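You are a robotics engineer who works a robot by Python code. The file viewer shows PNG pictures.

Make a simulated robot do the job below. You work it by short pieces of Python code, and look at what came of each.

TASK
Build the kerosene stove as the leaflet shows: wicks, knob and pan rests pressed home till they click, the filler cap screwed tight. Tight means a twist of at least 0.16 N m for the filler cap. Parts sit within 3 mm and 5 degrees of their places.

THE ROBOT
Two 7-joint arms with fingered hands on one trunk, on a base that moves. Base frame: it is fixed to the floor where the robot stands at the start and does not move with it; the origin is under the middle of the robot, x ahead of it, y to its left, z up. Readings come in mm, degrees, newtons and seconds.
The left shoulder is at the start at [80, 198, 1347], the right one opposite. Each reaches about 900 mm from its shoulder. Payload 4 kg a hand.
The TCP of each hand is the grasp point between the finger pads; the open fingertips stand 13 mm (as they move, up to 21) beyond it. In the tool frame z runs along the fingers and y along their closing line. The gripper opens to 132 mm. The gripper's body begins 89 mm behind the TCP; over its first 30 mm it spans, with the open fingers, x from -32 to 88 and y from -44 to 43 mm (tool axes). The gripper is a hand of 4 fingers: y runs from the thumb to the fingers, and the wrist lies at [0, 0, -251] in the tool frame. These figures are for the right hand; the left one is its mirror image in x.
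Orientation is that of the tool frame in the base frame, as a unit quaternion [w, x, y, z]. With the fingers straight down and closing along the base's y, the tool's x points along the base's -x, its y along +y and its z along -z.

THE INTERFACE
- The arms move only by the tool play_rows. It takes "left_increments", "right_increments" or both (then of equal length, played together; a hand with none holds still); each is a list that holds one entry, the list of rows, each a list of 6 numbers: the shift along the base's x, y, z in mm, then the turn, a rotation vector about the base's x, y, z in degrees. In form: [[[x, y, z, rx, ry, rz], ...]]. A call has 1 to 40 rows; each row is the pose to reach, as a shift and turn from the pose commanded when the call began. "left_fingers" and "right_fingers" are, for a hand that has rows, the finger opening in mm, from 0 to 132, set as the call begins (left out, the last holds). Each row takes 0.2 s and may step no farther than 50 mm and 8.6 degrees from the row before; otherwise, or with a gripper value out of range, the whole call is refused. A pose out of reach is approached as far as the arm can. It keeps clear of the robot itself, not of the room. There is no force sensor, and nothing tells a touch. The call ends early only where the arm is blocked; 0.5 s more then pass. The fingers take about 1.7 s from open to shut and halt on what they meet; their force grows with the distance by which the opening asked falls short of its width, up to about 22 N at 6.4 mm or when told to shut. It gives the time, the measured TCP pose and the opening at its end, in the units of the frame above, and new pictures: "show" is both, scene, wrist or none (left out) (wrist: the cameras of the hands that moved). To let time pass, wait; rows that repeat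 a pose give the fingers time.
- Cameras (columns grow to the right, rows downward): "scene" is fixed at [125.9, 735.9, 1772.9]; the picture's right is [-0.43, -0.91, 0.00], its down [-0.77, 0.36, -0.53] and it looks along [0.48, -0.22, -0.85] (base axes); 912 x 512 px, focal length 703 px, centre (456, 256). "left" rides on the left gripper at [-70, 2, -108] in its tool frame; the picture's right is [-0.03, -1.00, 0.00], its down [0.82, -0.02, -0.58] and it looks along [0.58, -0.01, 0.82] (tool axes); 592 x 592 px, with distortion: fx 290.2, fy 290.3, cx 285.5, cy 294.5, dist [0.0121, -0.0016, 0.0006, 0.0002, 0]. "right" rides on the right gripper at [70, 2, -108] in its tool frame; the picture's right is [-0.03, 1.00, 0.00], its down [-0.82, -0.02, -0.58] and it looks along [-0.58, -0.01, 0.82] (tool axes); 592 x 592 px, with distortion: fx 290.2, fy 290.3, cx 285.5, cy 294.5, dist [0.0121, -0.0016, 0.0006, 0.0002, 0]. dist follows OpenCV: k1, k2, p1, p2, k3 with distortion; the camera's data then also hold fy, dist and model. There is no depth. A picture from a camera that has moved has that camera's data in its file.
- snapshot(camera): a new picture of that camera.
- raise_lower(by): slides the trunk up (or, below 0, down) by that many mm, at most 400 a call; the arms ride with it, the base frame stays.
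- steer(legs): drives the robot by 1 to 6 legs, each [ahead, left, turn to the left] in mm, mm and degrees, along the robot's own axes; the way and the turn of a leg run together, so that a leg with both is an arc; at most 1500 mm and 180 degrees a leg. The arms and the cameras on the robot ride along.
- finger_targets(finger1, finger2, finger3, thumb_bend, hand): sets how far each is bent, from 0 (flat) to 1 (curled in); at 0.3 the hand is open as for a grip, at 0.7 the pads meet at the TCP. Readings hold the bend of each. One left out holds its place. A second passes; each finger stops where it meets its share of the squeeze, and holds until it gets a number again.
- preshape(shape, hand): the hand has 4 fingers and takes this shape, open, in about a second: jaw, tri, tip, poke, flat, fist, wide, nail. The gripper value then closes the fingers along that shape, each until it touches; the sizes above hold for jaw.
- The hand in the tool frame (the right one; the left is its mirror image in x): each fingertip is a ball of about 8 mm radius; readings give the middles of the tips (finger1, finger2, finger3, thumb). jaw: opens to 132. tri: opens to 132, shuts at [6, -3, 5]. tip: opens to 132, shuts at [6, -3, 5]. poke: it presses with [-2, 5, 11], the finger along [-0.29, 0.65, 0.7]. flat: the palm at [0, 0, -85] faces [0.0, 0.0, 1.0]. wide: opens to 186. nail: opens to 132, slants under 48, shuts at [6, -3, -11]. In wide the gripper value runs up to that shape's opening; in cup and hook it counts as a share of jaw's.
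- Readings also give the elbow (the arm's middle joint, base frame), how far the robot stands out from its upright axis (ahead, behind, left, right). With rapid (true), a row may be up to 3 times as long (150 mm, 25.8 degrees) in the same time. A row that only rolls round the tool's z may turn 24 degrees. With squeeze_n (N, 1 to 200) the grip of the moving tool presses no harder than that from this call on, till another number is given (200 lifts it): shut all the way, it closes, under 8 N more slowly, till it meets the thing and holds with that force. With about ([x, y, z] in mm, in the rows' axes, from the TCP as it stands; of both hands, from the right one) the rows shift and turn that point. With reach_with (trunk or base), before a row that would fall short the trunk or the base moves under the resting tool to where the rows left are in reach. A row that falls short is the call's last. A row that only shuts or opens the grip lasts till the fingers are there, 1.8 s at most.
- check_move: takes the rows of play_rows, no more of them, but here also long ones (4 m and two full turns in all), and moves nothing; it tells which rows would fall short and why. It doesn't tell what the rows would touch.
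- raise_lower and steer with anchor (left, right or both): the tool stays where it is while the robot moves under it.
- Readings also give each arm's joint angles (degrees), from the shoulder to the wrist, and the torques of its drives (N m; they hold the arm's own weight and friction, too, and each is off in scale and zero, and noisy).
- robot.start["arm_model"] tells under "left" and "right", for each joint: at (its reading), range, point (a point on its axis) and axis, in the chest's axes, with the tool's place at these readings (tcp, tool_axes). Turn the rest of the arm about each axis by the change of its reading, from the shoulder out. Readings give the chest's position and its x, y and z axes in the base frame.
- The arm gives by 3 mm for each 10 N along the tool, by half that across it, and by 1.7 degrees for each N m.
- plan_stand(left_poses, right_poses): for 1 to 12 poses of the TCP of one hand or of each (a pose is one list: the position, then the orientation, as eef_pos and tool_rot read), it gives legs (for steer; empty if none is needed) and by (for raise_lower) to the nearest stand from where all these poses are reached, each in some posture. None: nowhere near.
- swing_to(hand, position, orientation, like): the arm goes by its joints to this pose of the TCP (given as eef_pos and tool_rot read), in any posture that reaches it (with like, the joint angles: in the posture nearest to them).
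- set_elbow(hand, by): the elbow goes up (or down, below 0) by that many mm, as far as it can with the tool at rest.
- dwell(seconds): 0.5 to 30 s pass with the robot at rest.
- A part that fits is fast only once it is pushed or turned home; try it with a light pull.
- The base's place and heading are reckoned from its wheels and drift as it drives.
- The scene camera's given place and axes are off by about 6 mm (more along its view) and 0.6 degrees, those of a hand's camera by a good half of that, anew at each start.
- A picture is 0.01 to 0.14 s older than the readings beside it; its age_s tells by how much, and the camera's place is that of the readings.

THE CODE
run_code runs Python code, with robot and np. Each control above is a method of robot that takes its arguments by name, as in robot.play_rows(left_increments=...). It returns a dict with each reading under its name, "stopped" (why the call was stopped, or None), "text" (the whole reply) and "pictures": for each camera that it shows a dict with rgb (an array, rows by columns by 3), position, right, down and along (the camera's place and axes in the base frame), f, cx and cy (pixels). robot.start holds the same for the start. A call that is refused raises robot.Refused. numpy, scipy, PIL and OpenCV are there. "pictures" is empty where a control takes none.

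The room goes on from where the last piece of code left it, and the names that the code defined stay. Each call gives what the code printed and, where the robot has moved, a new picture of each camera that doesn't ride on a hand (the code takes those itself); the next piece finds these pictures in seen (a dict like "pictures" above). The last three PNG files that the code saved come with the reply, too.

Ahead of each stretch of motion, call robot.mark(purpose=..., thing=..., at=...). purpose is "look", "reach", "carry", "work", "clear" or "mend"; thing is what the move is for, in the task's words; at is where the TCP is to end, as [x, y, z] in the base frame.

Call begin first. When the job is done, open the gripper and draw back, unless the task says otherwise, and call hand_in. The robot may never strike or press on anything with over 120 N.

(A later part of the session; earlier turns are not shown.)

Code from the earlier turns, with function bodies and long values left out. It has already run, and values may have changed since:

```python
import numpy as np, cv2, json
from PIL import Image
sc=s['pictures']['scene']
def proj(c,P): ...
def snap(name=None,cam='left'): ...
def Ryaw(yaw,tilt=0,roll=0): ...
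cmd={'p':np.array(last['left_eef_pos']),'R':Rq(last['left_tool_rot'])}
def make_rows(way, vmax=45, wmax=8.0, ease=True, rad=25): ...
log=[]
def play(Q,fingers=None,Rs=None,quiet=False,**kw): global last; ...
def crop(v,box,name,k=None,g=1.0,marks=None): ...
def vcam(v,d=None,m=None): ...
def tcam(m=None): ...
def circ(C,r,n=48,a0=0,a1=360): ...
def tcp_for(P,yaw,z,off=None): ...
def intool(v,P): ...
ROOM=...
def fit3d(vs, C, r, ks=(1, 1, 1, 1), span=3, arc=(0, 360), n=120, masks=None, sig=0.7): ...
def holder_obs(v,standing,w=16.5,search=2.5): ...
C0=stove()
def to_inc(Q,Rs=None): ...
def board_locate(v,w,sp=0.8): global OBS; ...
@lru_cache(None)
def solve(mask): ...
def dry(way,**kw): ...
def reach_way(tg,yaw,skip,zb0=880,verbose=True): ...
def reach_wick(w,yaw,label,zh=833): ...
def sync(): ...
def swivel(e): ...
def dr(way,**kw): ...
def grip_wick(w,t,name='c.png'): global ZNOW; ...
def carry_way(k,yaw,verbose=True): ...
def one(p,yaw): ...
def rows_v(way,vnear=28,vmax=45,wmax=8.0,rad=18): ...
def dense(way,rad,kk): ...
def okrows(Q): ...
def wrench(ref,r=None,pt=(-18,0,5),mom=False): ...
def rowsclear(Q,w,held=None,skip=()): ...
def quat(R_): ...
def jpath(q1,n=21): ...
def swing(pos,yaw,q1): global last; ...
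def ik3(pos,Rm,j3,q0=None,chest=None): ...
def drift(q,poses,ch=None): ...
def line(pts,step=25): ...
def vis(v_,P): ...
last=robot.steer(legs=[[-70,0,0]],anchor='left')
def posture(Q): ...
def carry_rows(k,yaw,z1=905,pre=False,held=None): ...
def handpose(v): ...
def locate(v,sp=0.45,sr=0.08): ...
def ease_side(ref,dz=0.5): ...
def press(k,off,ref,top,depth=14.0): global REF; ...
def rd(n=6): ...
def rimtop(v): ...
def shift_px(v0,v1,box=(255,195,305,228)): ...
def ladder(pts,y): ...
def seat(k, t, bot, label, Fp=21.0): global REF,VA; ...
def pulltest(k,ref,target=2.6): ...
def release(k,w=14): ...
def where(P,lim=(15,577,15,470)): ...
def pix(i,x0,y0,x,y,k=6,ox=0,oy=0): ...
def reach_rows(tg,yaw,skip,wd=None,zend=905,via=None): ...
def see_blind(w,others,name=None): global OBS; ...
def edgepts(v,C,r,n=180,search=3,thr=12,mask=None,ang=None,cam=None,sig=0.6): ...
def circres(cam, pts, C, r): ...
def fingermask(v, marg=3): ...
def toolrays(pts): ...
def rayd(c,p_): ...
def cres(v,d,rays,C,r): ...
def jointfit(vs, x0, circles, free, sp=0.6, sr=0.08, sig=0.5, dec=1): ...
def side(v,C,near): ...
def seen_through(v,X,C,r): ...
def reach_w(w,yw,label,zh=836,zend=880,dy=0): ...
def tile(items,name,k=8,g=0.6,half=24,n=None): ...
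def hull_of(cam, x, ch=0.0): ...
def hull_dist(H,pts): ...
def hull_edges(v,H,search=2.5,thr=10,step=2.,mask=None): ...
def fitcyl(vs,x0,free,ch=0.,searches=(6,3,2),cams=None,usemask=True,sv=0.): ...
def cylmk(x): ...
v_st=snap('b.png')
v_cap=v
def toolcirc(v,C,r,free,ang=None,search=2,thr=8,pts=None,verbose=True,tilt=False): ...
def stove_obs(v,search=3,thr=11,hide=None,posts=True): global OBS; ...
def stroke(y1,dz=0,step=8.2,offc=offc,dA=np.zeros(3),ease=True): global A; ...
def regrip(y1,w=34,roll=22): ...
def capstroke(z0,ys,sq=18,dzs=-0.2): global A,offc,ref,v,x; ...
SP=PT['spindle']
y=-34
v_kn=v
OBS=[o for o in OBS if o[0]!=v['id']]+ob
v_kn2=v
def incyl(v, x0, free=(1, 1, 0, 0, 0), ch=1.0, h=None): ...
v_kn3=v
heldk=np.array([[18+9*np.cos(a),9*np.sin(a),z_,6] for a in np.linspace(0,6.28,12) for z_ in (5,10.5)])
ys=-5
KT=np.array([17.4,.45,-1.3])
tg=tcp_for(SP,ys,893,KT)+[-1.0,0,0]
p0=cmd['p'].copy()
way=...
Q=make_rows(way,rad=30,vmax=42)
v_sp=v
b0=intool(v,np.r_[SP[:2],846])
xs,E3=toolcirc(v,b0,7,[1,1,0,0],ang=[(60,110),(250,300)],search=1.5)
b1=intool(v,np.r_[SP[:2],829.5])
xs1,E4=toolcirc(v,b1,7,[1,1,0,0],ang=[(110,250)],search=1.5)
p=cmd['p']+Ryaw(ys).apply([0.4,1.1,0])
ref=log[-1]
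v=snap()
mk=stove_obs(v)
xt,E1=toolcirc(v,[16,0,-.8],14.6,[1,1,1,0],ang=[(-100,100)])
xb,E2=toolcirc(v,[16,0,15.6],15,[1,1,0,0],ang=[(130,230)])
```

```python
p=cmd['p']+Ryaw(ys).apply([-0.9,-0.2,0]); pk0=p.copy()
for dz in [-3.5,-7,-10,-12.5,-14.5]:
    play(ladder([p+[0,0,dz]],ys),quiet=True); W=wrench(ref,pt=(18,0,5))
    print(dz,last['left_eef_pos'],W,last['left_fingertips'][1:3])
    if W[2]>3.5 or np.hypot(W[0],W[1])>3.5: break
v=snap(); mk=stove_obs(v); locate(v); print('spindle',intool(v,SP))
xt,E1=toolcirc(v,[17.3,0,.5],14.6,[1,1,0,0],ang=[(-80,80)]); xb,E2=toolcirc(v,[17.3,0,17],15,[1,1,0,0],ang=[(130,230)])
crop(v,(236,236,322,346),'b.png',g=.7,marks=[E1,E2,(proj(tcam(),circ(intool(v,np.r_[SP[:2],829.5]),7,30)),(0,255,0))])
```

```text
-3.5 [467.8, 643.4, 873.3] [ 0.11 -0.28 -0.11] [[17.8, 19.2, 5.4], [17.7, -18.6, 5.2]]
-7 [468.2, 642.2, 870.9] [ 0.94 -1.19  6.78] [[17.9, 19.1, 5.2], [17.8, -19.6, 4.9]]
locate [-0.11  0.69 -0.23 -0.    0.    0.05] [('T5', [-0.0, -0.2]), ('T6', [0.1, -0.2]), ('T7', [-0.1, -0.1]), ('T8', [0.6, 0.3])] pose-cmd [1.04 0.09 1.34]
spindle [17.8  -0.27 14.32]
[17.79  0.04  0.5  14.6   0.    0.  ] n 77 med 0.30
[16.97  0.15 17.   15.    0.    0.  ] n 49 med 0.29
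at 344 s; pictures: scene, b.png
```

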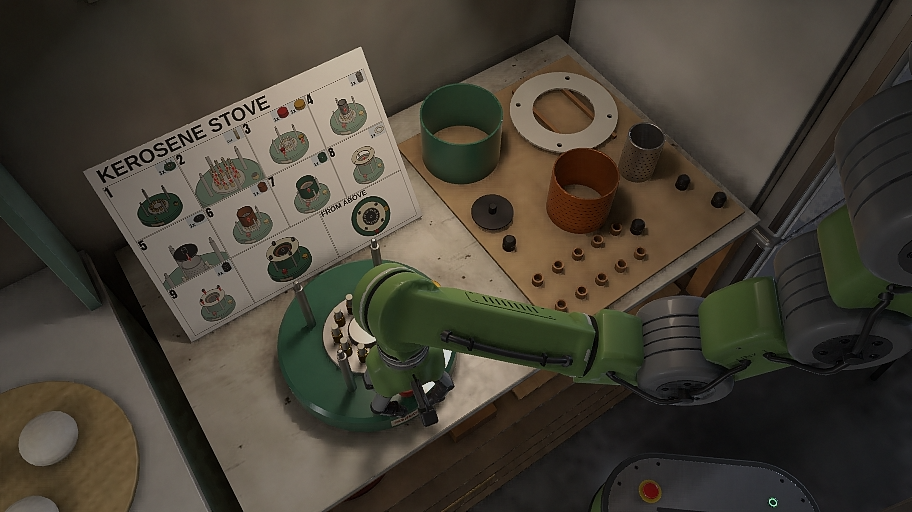

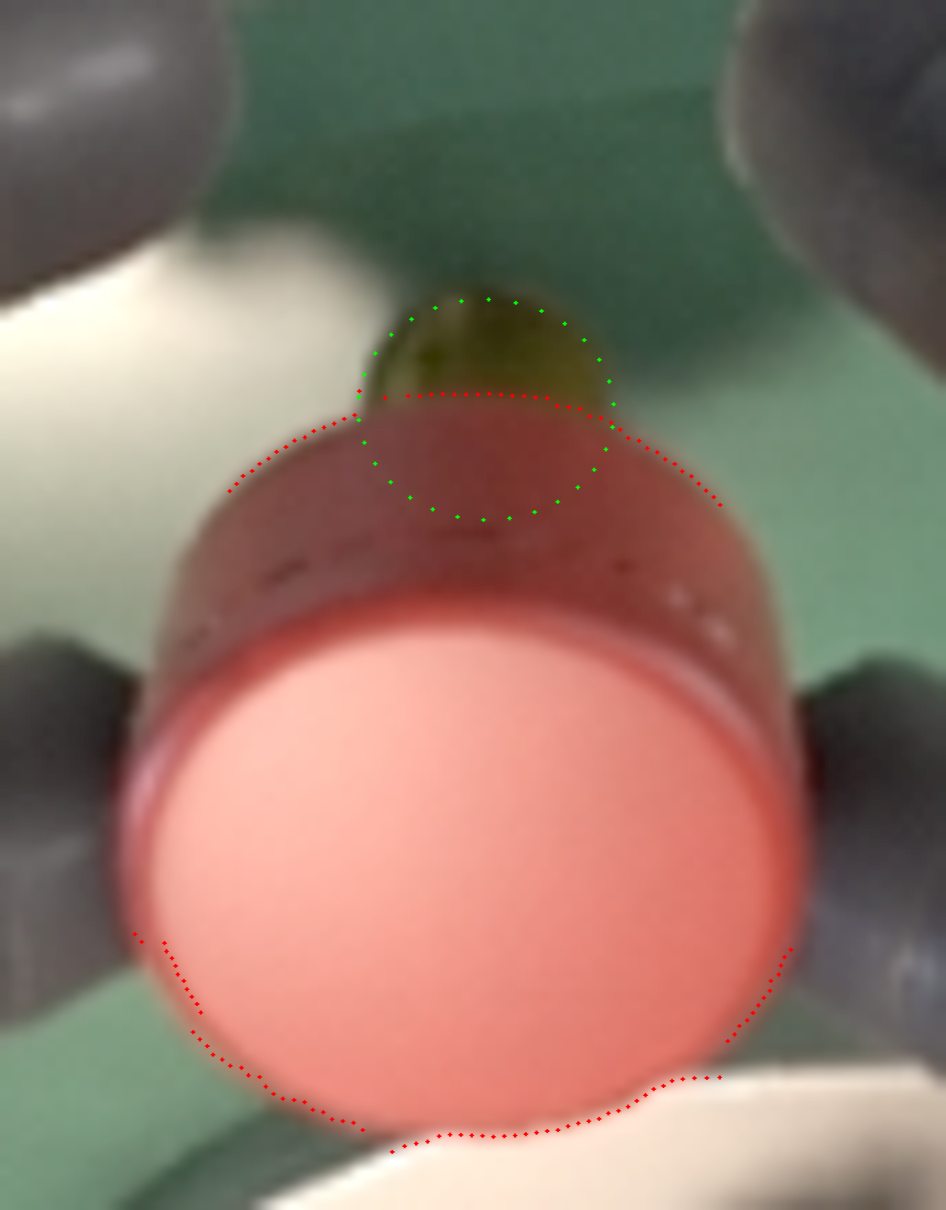

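```python
p=pk0+Ryaw(ys).apply([1.2,0.2,0])
play(ladder([pk0+[0,0,-5.2],p+[0,0,-5.2]],ys),quiet=True); W=wrench(ref,pt=(18,0,5)); print(last['left_eef_pos'],W)
if W[2]<2:
  for dz in [-8,-10.5,-12.5,-14.5]:
    play(ladder([p+[0,0,dz]],ys),quiet=True); W=wrench(ref,pt=(18,0,5))
    print(dz,last['left_eef_pos'],W,last['left_fingertips'][1:3])
    if W[2]>3.5 or np.hypot(W[0],W[1])>3.5: break
v=snap(); mk=stove_obs(v); locate(v); print('spindle',intool(v,SP))
crop(v,(236,236,322,346),'b.png',g=.7,marks=[(proj(tcam(),circ(intool(v,np.r_[SP[:2],829.5]),7,30)),(0,255,0))])
```

```text
[470.5, 644.2, 872.4] [ 0.24 -0.42  0.88]
-8 [471.1, 643.5, 869.0] [0.54 0.03 2.11] [[17.9, 19.1, 5.2], [17.8, -19.6, 4.9]]
-10.5 [470.6, 643.1, 865.0] [-0.44  0.92  0.76] [[17.9, 17.7, 4.7], [18.5, -18.9, 6.3]]
-12.5 [470.6, 643.7, 863.4] [-0.08  0.69  1.85] [[17.9, 17.7, 4.7], [18.5, -18.9, 6.3]]
-14.5 [470.5, 644.1, 861.1] [-0.56  1.05  1.36] [[17.9, 17.7, 4.7], [18.5, -18.9, 6.3]]
locate [ 0.04  0.18  0.02 -0.   -0.    0.01] [('T5', [-0.1, 0.0]), ('T6', [0.3, -0.0]), ('T7', [-0.1, 0.1])] pose-cmd [ 1.41 -0.01 -1.31]
spindle [16.27 -0.62  4.14]
at 347 s; pictures: scene, b.png
```

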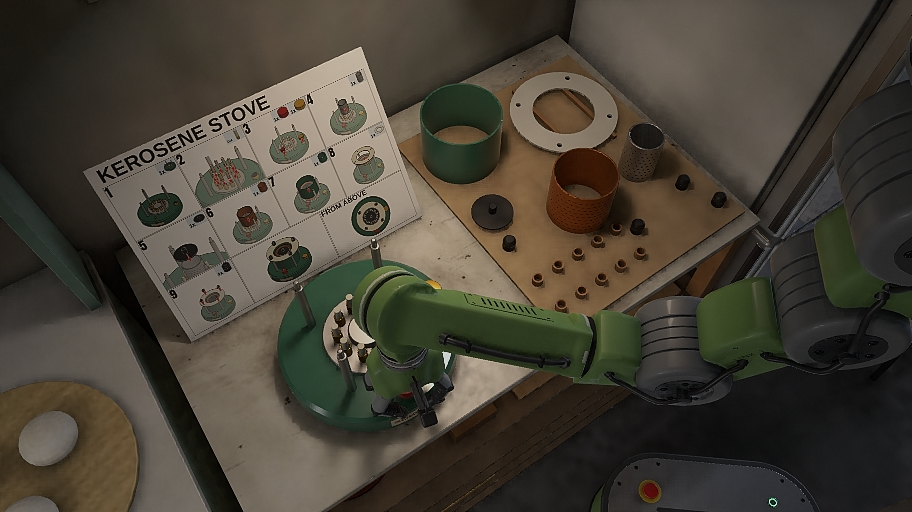

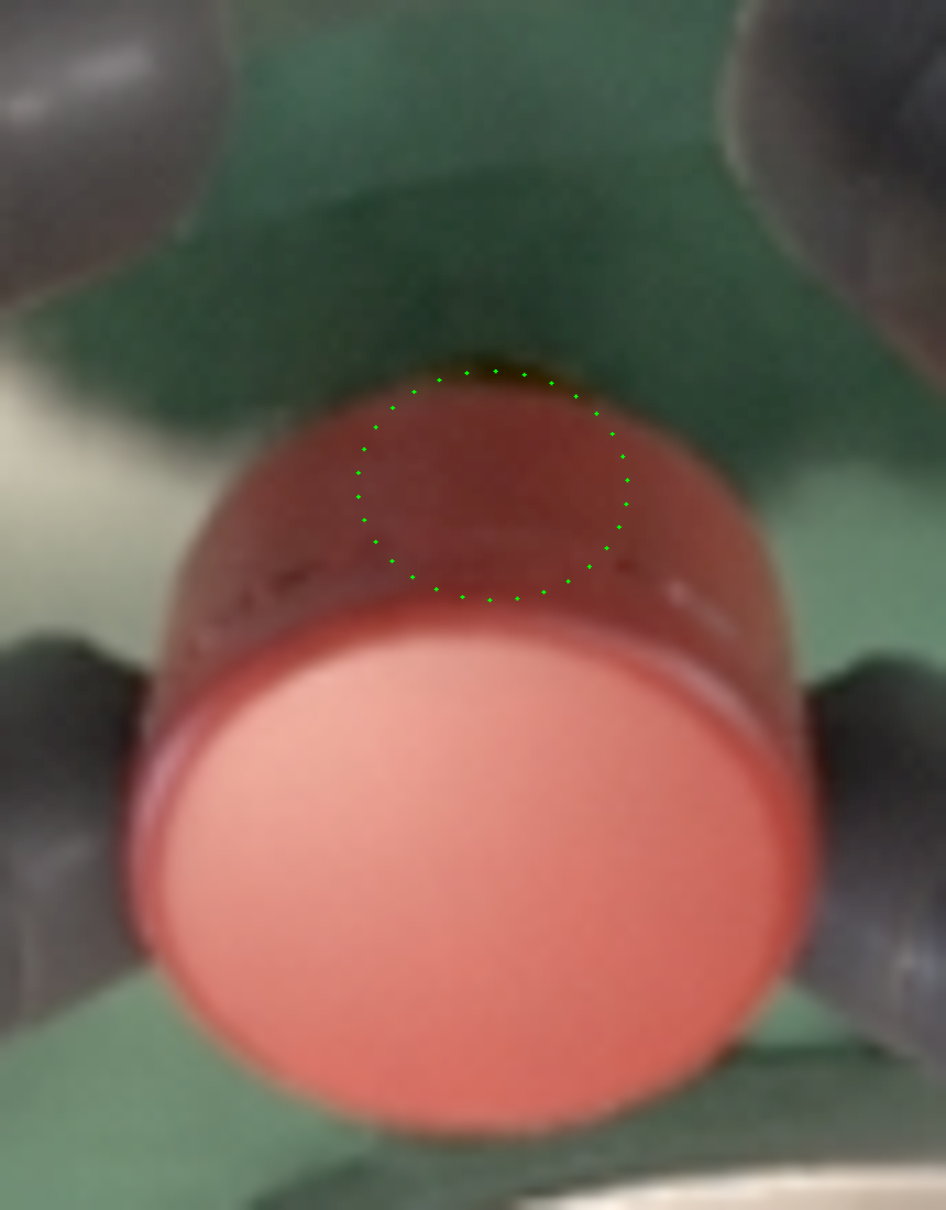

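```python
robot.mark(purpose='work',thing='the knob',at=list(map(float,p+[0,0,-17])))
pk=p+Ryaw(ys).apply([0,-0.3,0]); ref0=ref
for dz in [-17,-19.5,-22,-24,-26,-28,-30]:
    play(ladder([pk+[0,0,dz]],ys),quiet=True); W=wrench(ref,pt=(18,0,5))
    print(dz,last['left_eef_pos'],W,last['left_fingertips'][1:3])
    pk=pk-Ryaw(ys).apply([.25*W[0],.25*W[1],0])*(np.hypot(W[0],W[1])>2)
    if W[2]>18.5: break
v=snap(); mk=stove_obs(v); locate(v); print('spindle',intool(v,SP))
crop(v,(236,236,322,356),'b.png',g=.7,marks=[(proj(tcam(),circ(intool(v,np.r_[SP[:2],829.5]),7,30)),(0,255,0))])
```

```text
-17 [470.5, 644.7, 860.9] [-0.48  0.94  5.33] [[17.9, 17.7, 4.7], [17.4, -19.4, 4.4]]
-19.5 [471.4, 643.5, 859.3] [-1.01  0.81  8.18] [[17.9, 17.7, 4.7], [17.4, -19.4, 4.4]]
-22 [470.0, 644.5, 859.2] [-0.35  0.05 10.31] [[17.9, 17.7, 4.7], [18.2, -17.9, 5.2]]
-24 [470.0, 644.4, 858.7] [ 0.28 -0.53 14.95] [[17.9, 17.7, 4.7], [18.2, -17.9, 5.2]]
-26 [471.8, 643.9, 856.8] [ 0.29 -0.96 19.62] [[17.9, 17.7, 4.7], [18.2, -17.9, 5.2]]
locate [-0.01 -0.62  0.13  0.   -0.01 -0.03] [('T5', [-0.0, -0.0]), ('T6', [-0.1, -0.0]), ('T7', [-0.2, 0.1])] pose-cmd [3.   0.3  6.24]
spindle [14.73  0.11  0.35]
at 350 s; pictures: scene, b.png
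```

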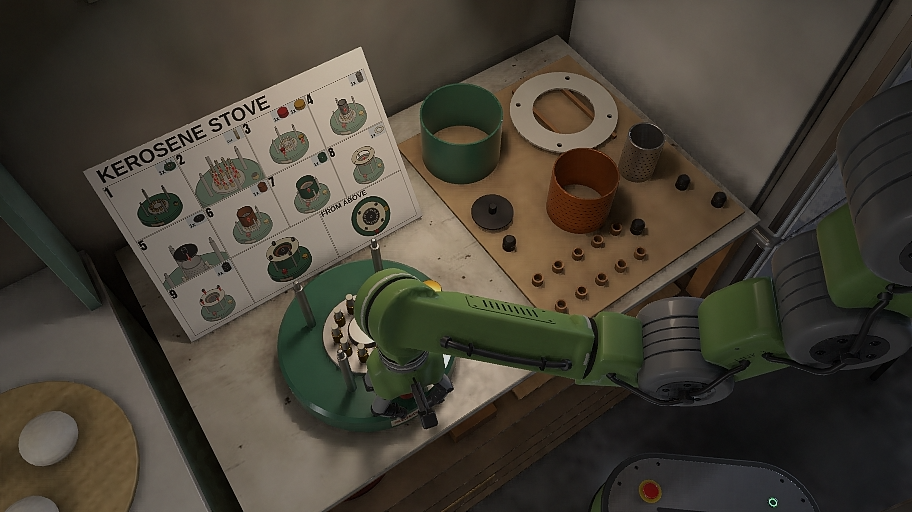

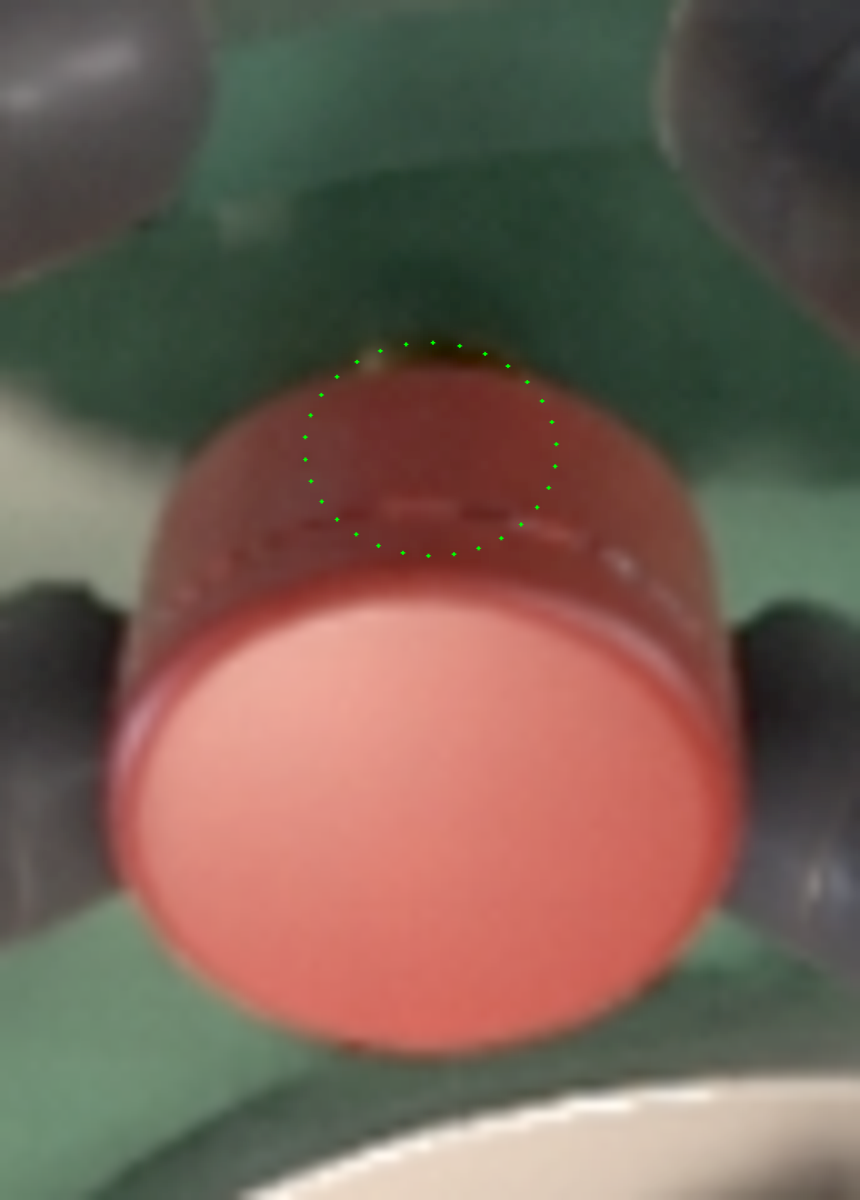

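```python
dz=-19.5; hist=[]
for i in range(6):
    play(ladder([pk+[0,0,dz]],ys),quiet=True); W=wrench(ref,pt=(18,0,5)); hist.append((dz,W[2]))
    print(round(dz,1),last['left_eef_pos'],W)
    if W[2]<-2.6 or dz>-11: break
    dz+=float(np.clip((W[2]+3.2)/2.6,0.7,3))
v=snap(); mk=stove_obs(v); locate(v); print('spindle',intool(v,SP))
crop(v,(236,236,322,356),'b.png',g=.7,marks=[(proj(tcam(),circ(intool(v,np.r_[SP[:2],829.5]),7,30)),(0,255,0))])
```

```text
-19.5 [471.2, 644.3, 858.7] [-0.49 -0.23  6.89]
-16.5 [472.7, 645.5, 858.5] [-2.43  0.42  2.23]
-14.4 [472.7, 645.6, 858.9] [-3.67  1.79 -2.94]
locate [-0.18 -0.68 -0.23  0.01  0.01 -0.03] [('T5', [-0.2, -0.0]), ('T6', [-0.0, -0.1]), ('T7', [-0.2, -0.1])] pose-cmd [ 2.69  0.26 -3.22]
spindle [15.03  0.04  2.31]
at 351 s; pictures: scene, b.png
```

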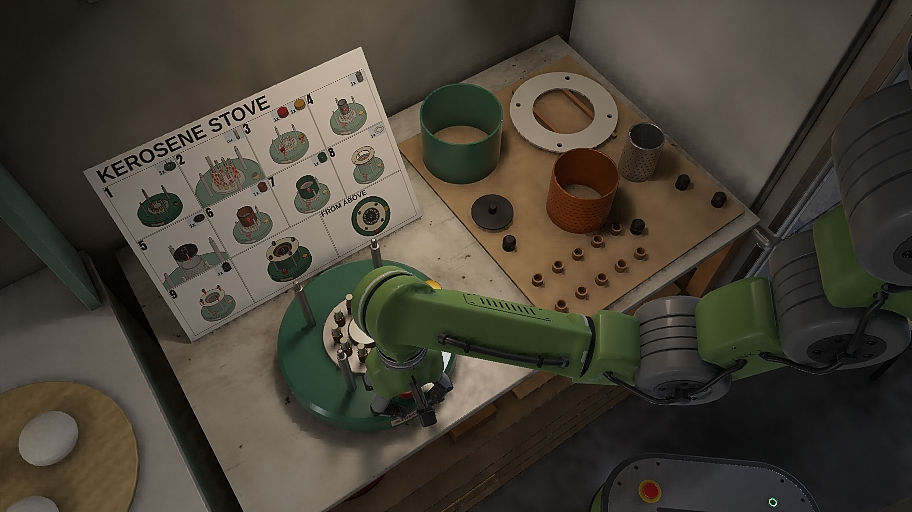

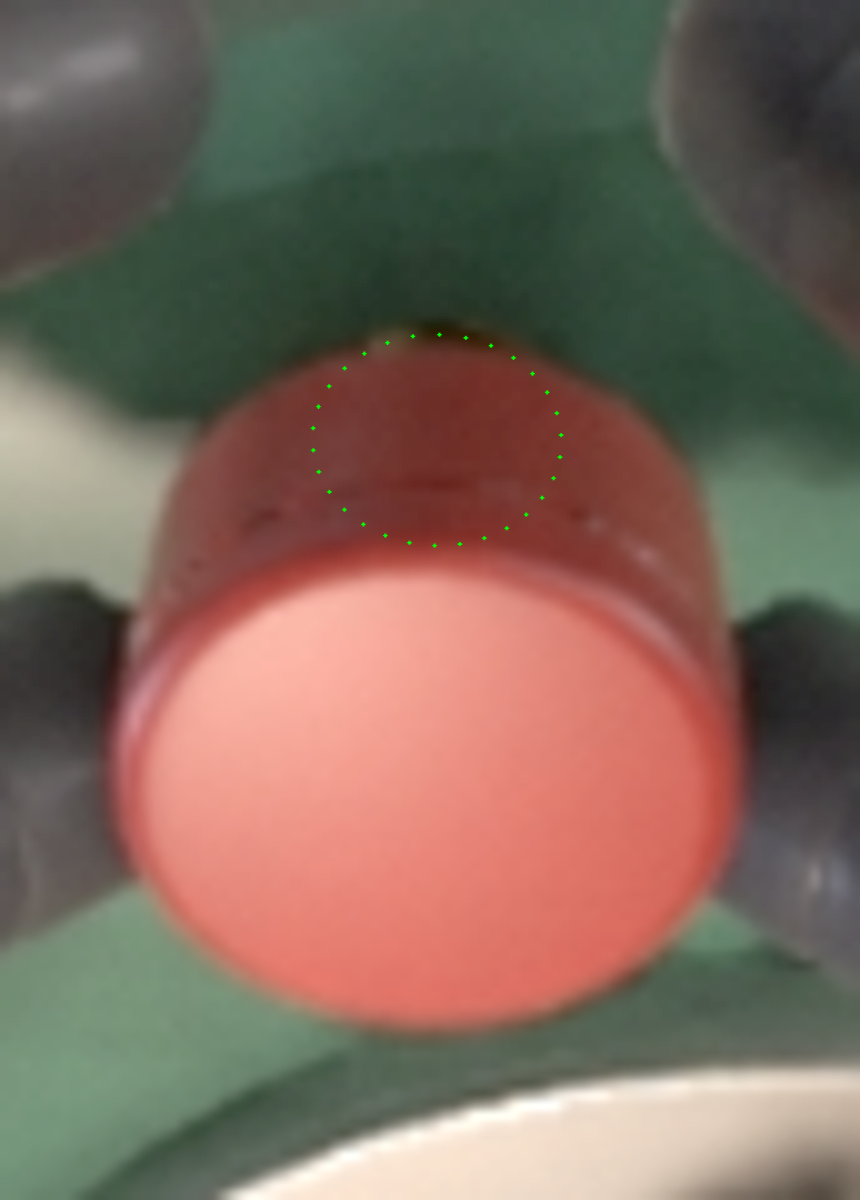

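```python
pk=pk+Ryaw(ys).apply([1.5,-0.5,0])
play(ladder([pk+[0,0,dz+.2]],ys),quiet=True); W=wrench(ref,pt=(18,0,5)); print(last['left_eef_pos'],W)
v=snap(); mk=stove_obs(v); locate(v); print('spindle',intool(v,SP))
crop(v,(236,236,322,356),'b.png',g=.7,marks=[(proj(tcam(),circ(intool(v,np.r_[SP[:2],829.5]),7,30)),(0,255,0))])
```

```text
[471.2, 643.9, 860.5] [-1.06 -0.38 -4.51]
locate [-0.29 -0.26 -0.52  0.    0.02 -0.01] [('T5', [-0.1, -0.2]), ('T6', [-0.0, -0.2]), ('T7', [-0.1, -0.0])] pose-cmd [ 1.41 -0.04 -2.79]
spindle [14.79  0.13  2.9 ]
at 352 s; pictures: scene, b.png
```

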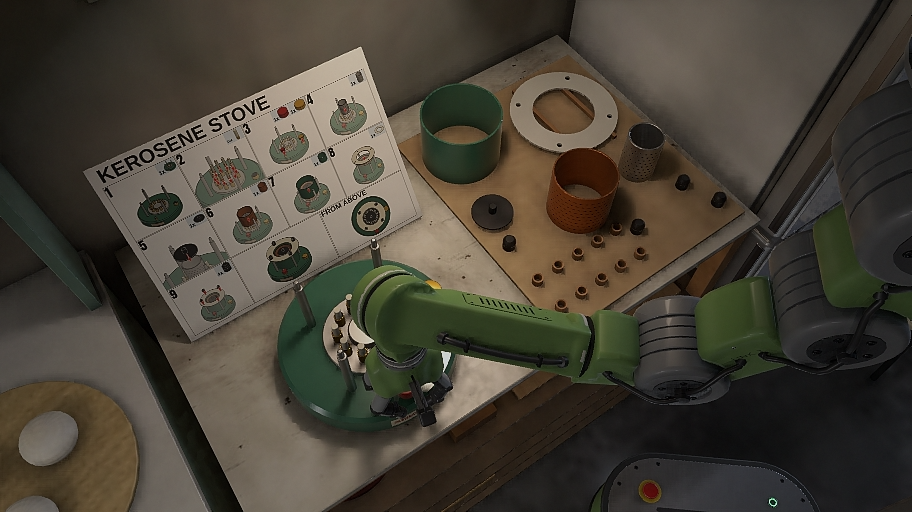

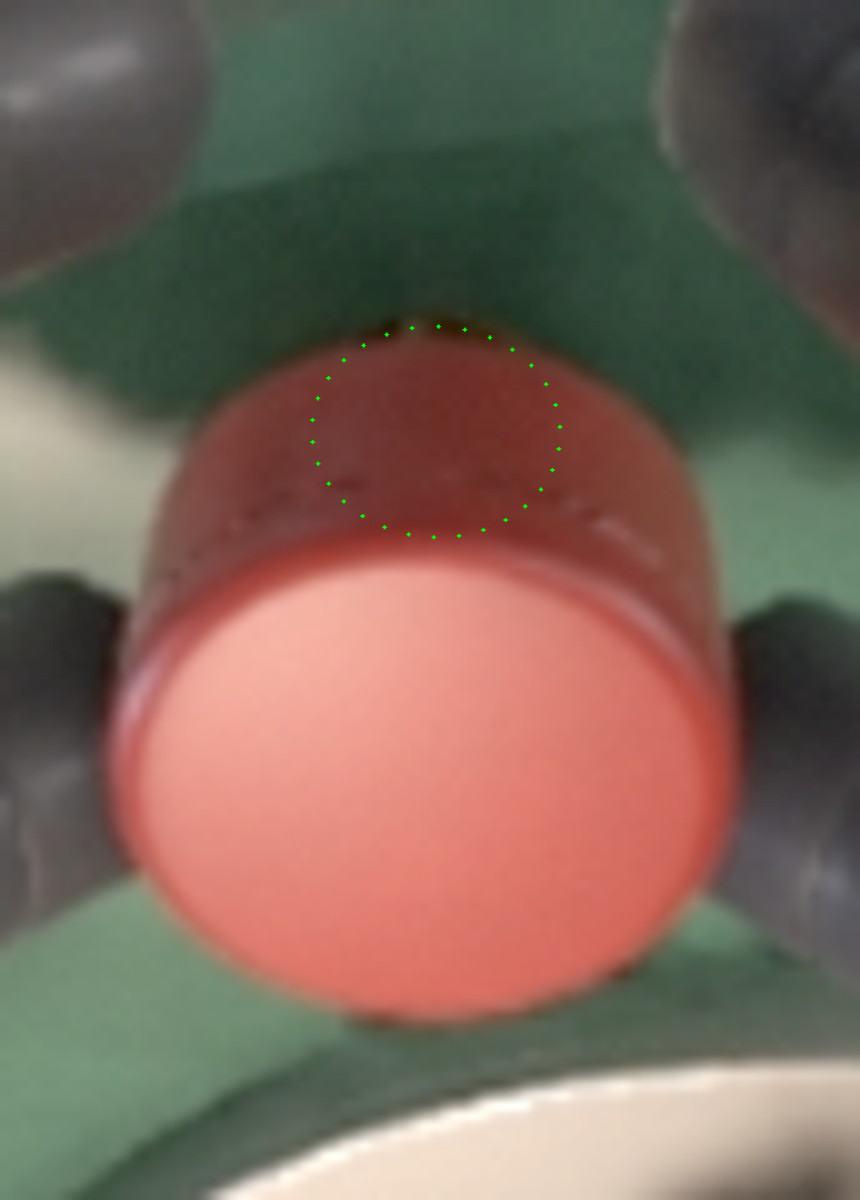

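```python
robot.mark(purpose='clear',thing='the knob',at=list(map(float,pk+[0,0,dz-2.2])))
play(ladder([pk+[0,0,dz-2.2]],ys),quiet=True); print(wrench(ref,pt=(18,0,5)))
play(ladder([cmd['p']],ys),fingers=46,quiet=True)
v=snap(); mk=stove_obs(v); locate(v); xk=fitcyl([v],[SP[0],SP[1],15,844,861],[0,0,0,1,1],ch=1.0)
ROOM['spindle']=(SP,15,xk[4]); 
xg=fitcyl([v_kn,v_kn2,v_cap],[712.3,106.7,30.8,786.4,873],[1,1,1,0,1])
ims=[]
for vv in (v_kn,v_kn2,v_cap):
    c=proj(vcam(vv),np.r_[xg[:2],835])[0]; x0,y0=int(c[0])-110,int(c[1])-110
    crop(vv,(x0,y0,x0+220,y0+220),'/tmp/t.bmp',3,.7,[proj(vcam(vv),m) for m in cylmk(xg)]); ims.append(np.array(Image.open('/tmp/t.bmp')))
Image.fromarray(np.hstack(ims)).save('a.png')
crop(v,(216,216,346,366),'b.png',g=.7,marks=[proj(vcam(v),m) for m in cylmk(xk)])
```

```text
[ 0.72 -1.29  2.14]
locate [-0.23  0.22 -0.57  0.    0.02  0.01] [('T5', [-0.0, -0.0]), ('T6', [0.1, -0.2]), ('T7', [0.0, -0.1])] pose-cmd [ 0.92 -0.15 -0.88]
[488.1  642.7   15.   843.85 861.57] n [104] med [0.14]
[712.89 106.8   31.15 786.4  873.7 ] n [56, 44, 103] med [0.19, 0.55, 0.14]
at 355 s; pictures: scene, a.png, b.png
```

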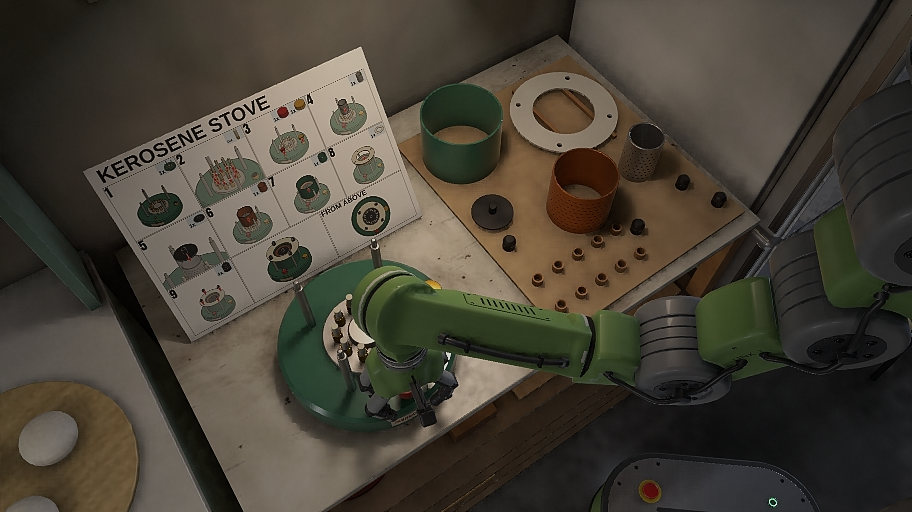

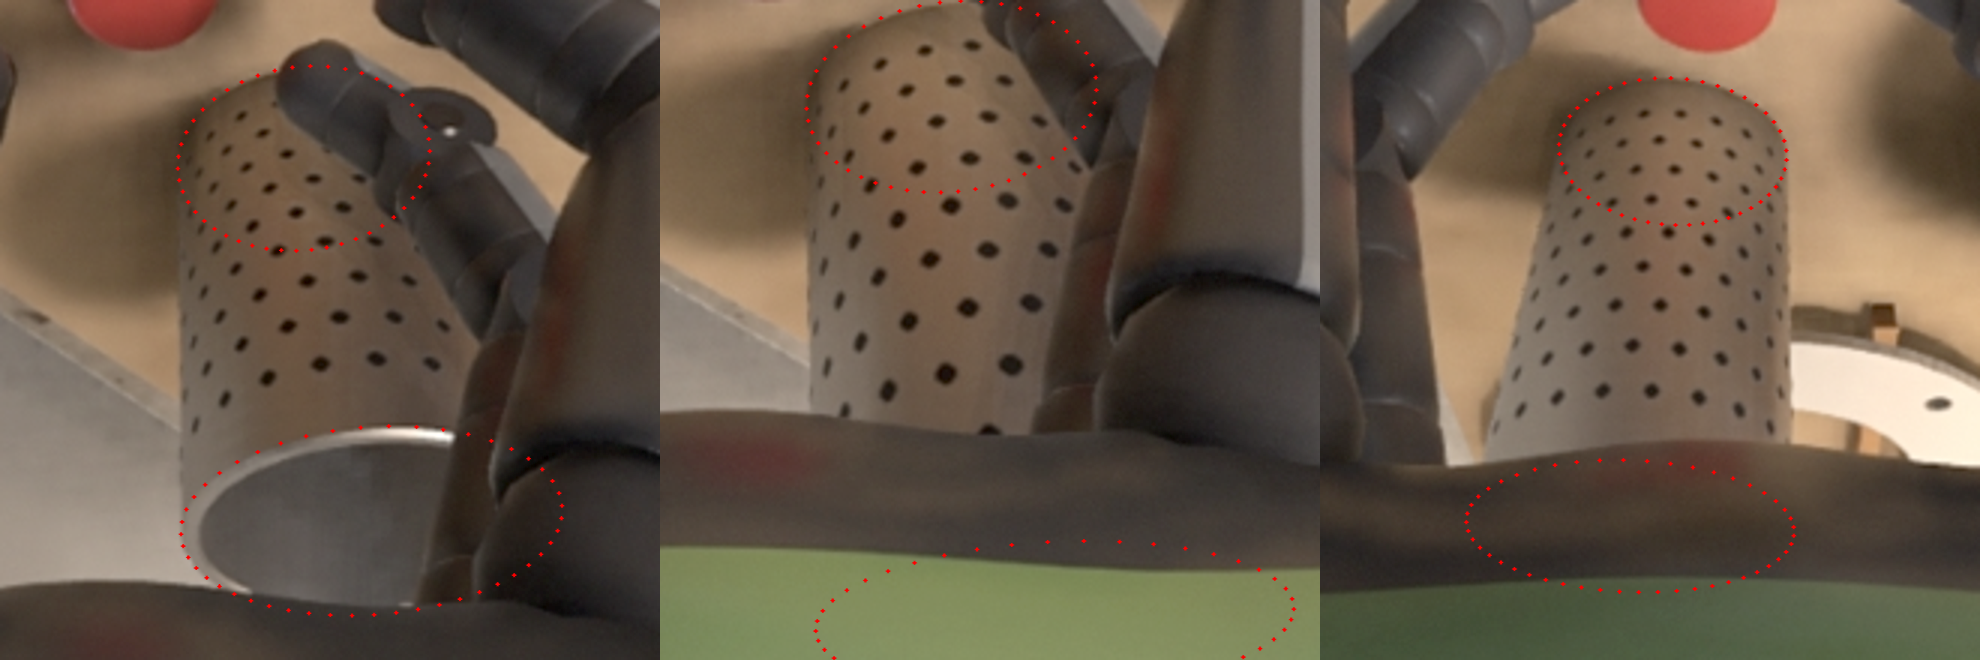

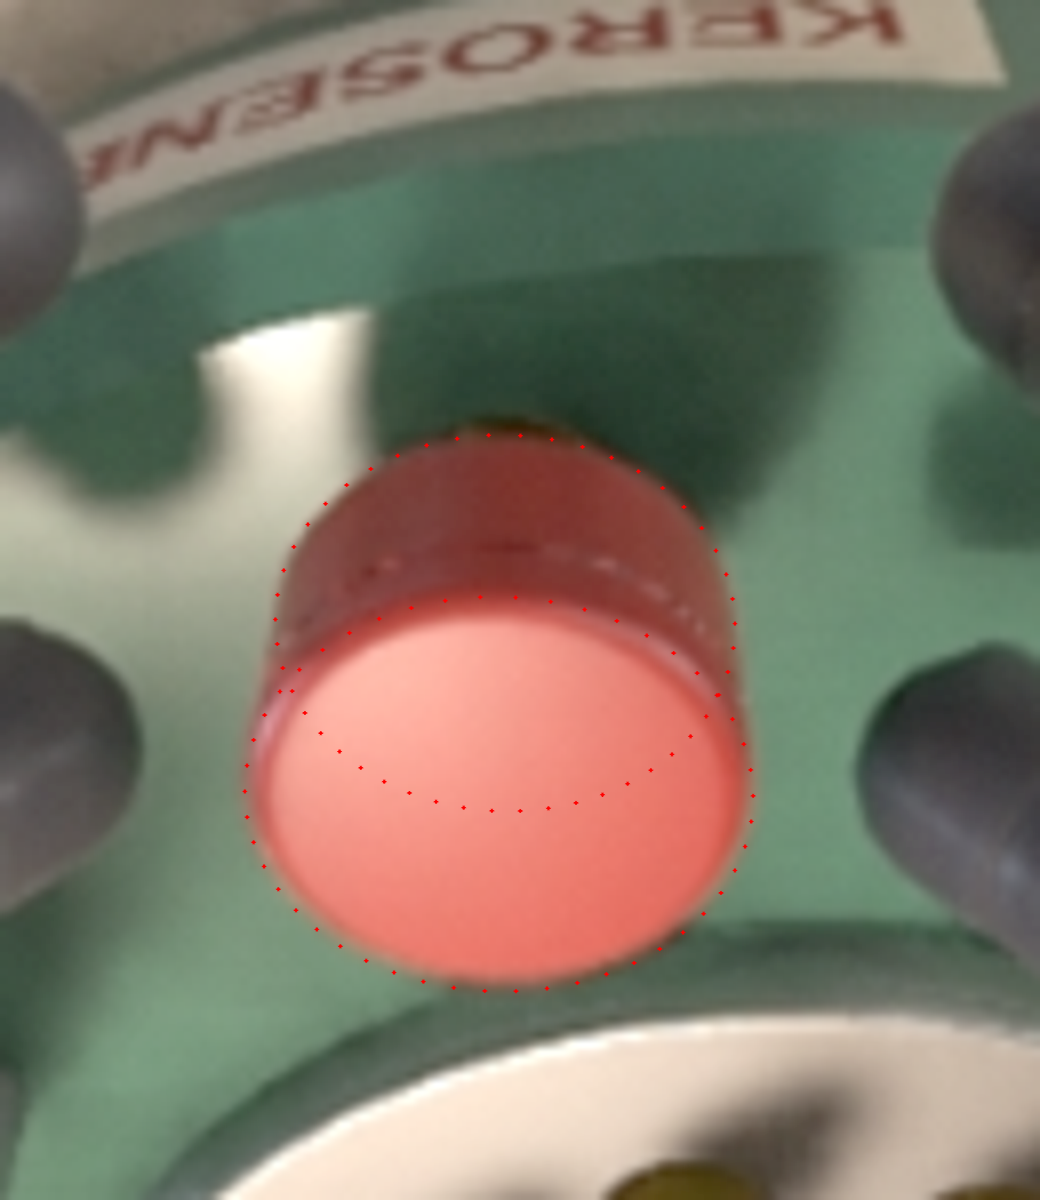

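```python
GREY=np.array([712.9,106.8]); ROOM['gray']=(np.r_[GREY,0],31.2,874)
print(v_st['id'],v_sp['id'],where(np.r_[C0[:2],848])[-12:])
xb_,s_=fit3d([v_st,v_sp],np.r_[C0[:2],848.5],26); print(xb_,s_)
crop(v_sp,(216,310,386,460),'a.png',g=.8,marks=[proj(vcam(v_sp),circ(xb_[:3],xb_[3],60))])
c=proj(vcam(v_st),xb_[:3])[0].astype(int); crop(v_st,(c[0]-110,c[1]-110,c[0]+110,c[1]+110),'b.png',g=.8,marks=[proj(vcam(v_st),circ(xb_[:3],xb_[3],60))])
crop(sc,(140,60,420,330),'c.png',k=5,g=.7)
```

```text
150 174 [(167, [115, 368], 191), (168, [501, 333], 178), (169, [518, 313], 172), (170, [481, 275], 191), (174, [307, 384], 247), (175, [310, 401], 237), (176, [311, 406], 236), (177, [312, 418], 229), (178, [312, 419], 226), (179, [312, 419], 227), (180, [312, 419], 227), (181, [312, 419], 227)]
[596.79 659.9  846.99  25.63] 33.01704112279086
at 355 s; pictures: a.png, b.png, c.png
```

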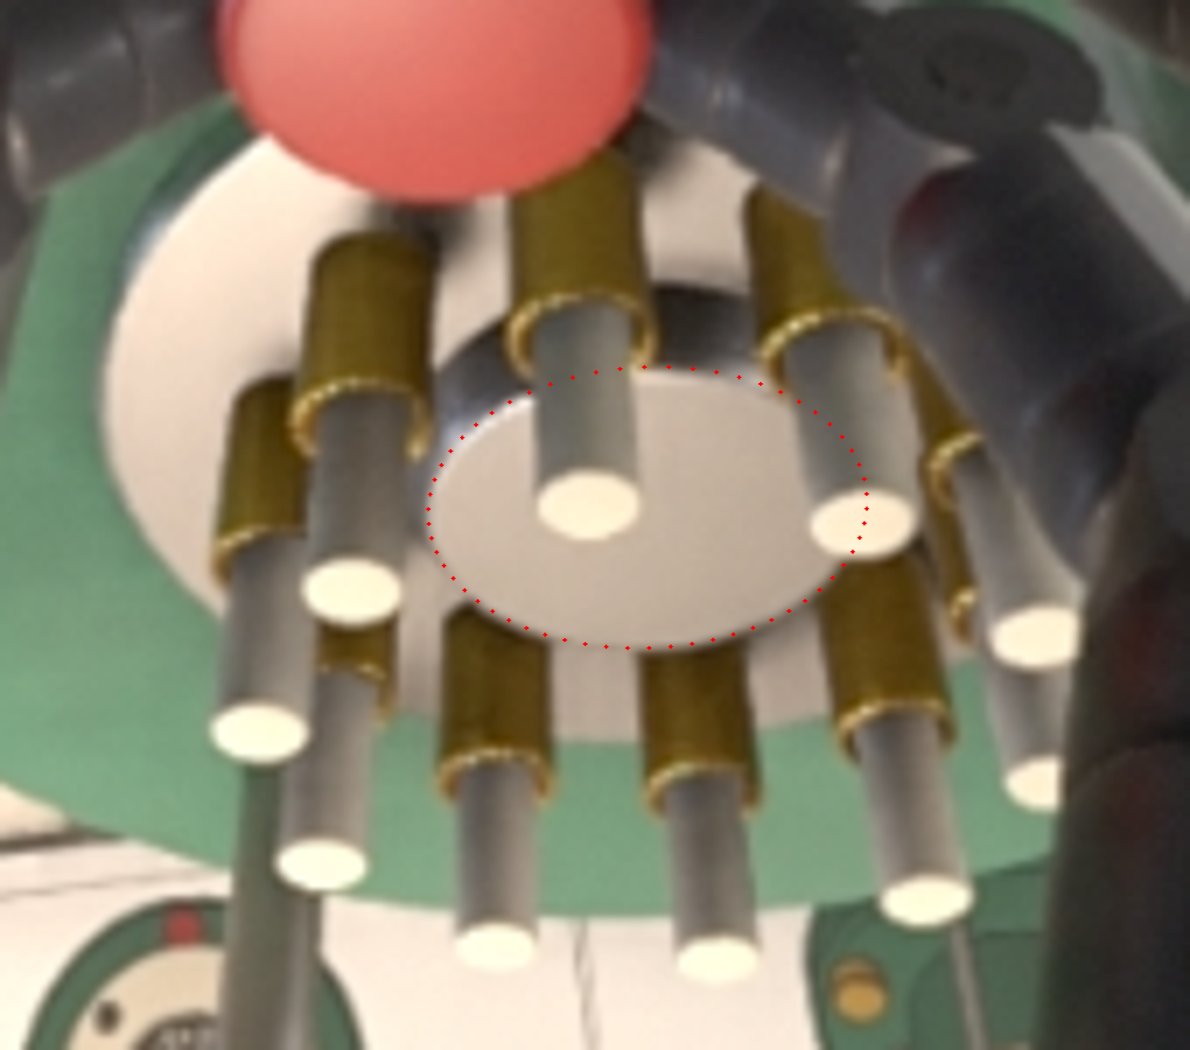

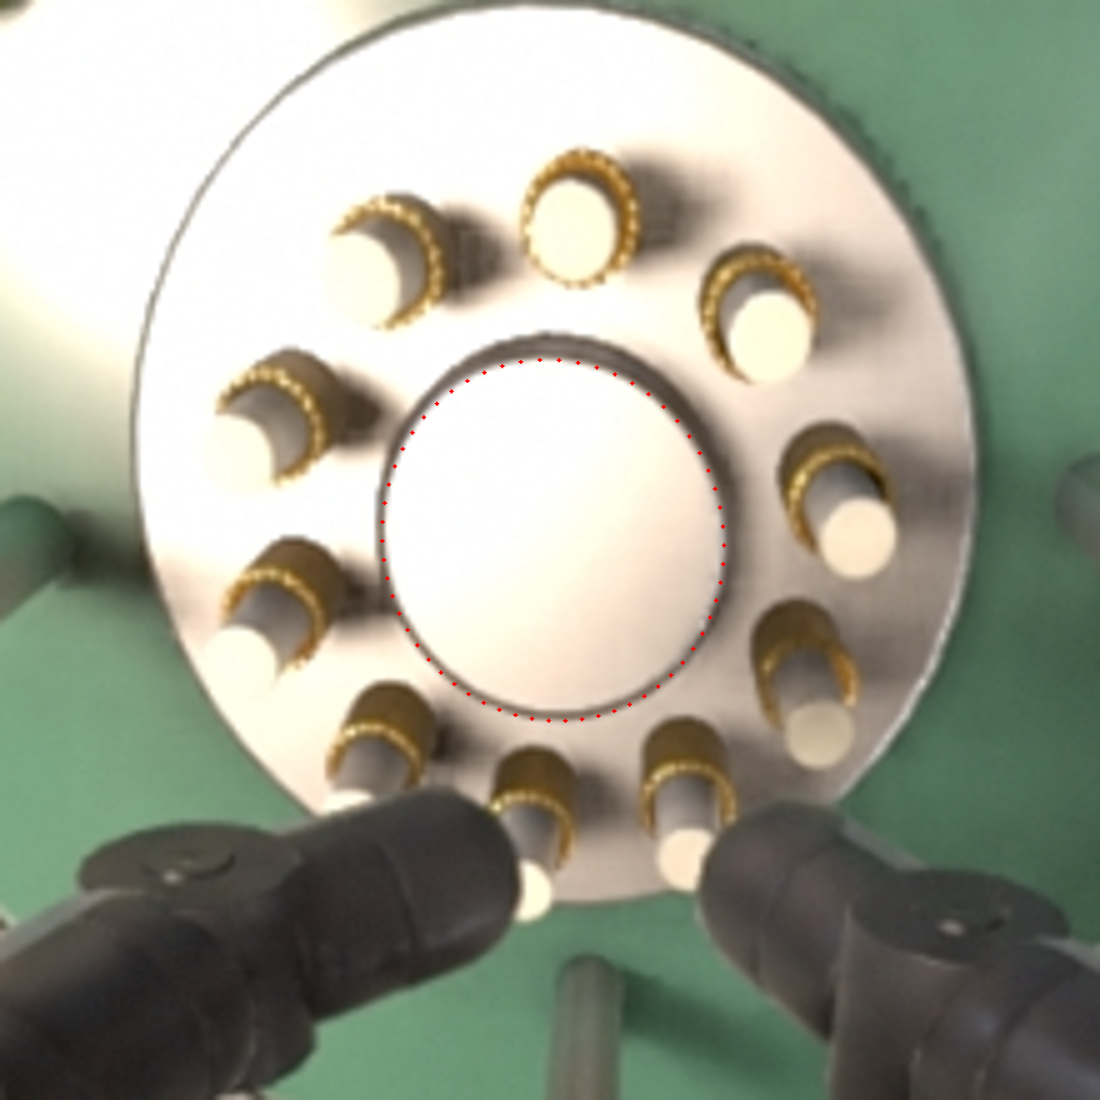

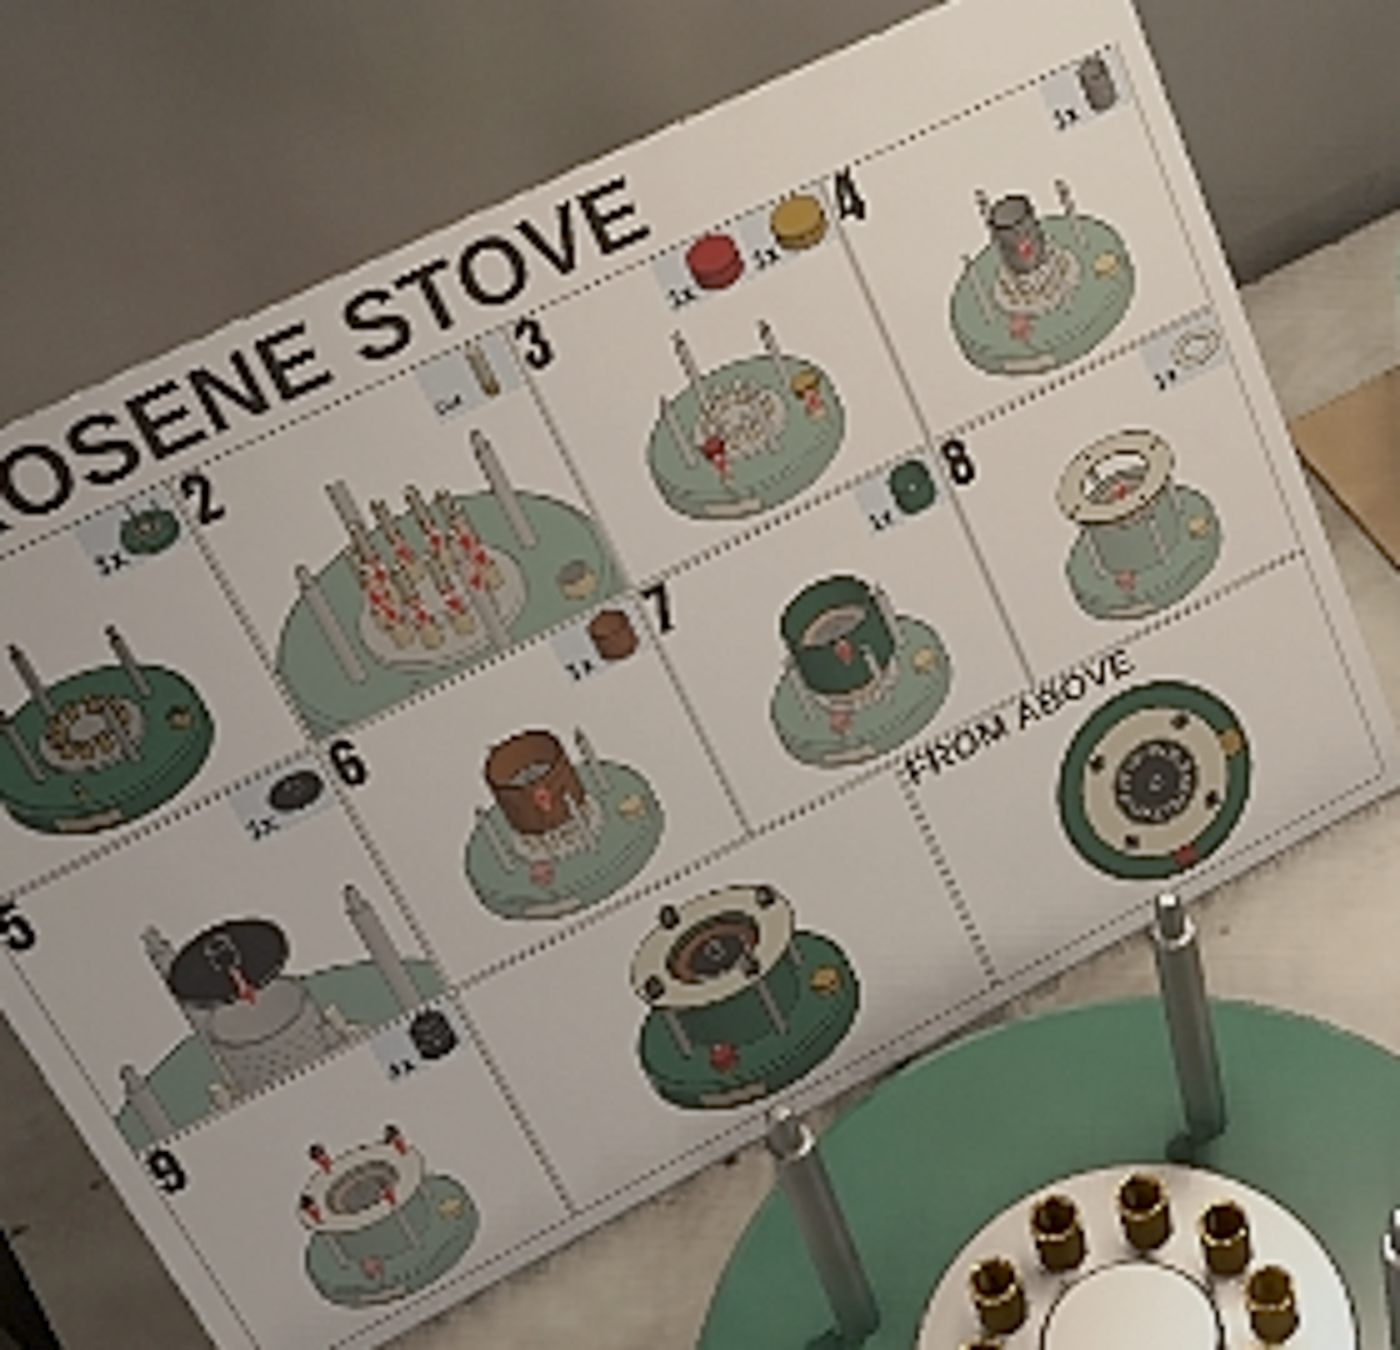

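```python
yg=4; p0=cmd['p'].copy(); tg=np.r_[GREY+[-1.2,-.3],900]
play(ladder([p0+[0,0,10],p0+[0,0,26]],ys),quiet=True)
way=[(np.array([470,580,900.]),ys),(np.array([550,420,912.]),0),(np.array([660,200,916.]),yg),(np.r_[tg[:2],914],yg),(tg,yg)]
Q=make_rows(way,rad=30); print(len(Q),rowsclear(Q,[46,80]),okrows(Q),posture(Q))
robot.mark(purpose='reach',thing='the grey inner sleeve',at=list(map(float,np.r_[tg[:2],866])))
play(Q,fingers=76); v=snap('a.png'); v_g=v
ob,mk=holder_obs(v,[],76,3); OBS=[o for o in OBS if o[0]!=v['id']]+ob; print([o[1] for o in ob])
xg=fitcyl([v],[712.9,106.8,31.1,786.4,873.7],[1,1,0,0,0]); print(intool(v,np.r_[xg[:2],873.7]))
crop(v,(176,130,376,360),'b.png',g=.8,marks=[proj(vcam(v),m) for m in cylmk(xg)])
```

```text
16 [(12.7, 'P2'), (13.4, 'gray'), (14.8, 'spindle'), (17.9, 'P1')] ok zone j1-3 [ 48. -20.  34.] | j4 min 74 j6 max 154 j7 -26..68 | end [  7.  24.   7.  74. 130. 134.  68.]
t 359.9 stop None tcp [711.3, 106.0, 900.1] err [-0.4 -0.5  0.1] yaw 3.9 zax [-0.    0.11] w 75.8 bend [0.47, 0.47, 0.47, 0.47]
   tips [[-17.7, 44.7, 5.2], [17.6, 45.7, 5.0], [18.4, -45.5, 5.7], [-19.3, -46.2, 4.9]] j [6.8, 23.1, 8.5, 74.3, 130.1, 134.3, 67.9] tq [1.3, 19.99, 14.54, 6.55, -0.17, 0.1, 0.09] chest z 1380.0
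['h8', 'h9']
[713.21 107.3   31.1  786.4  873.7 ] n [168] med [0.26]
[ 0.25 -1.04 26.05]
at 360 s; pictures: scene, a.png, b.png
```

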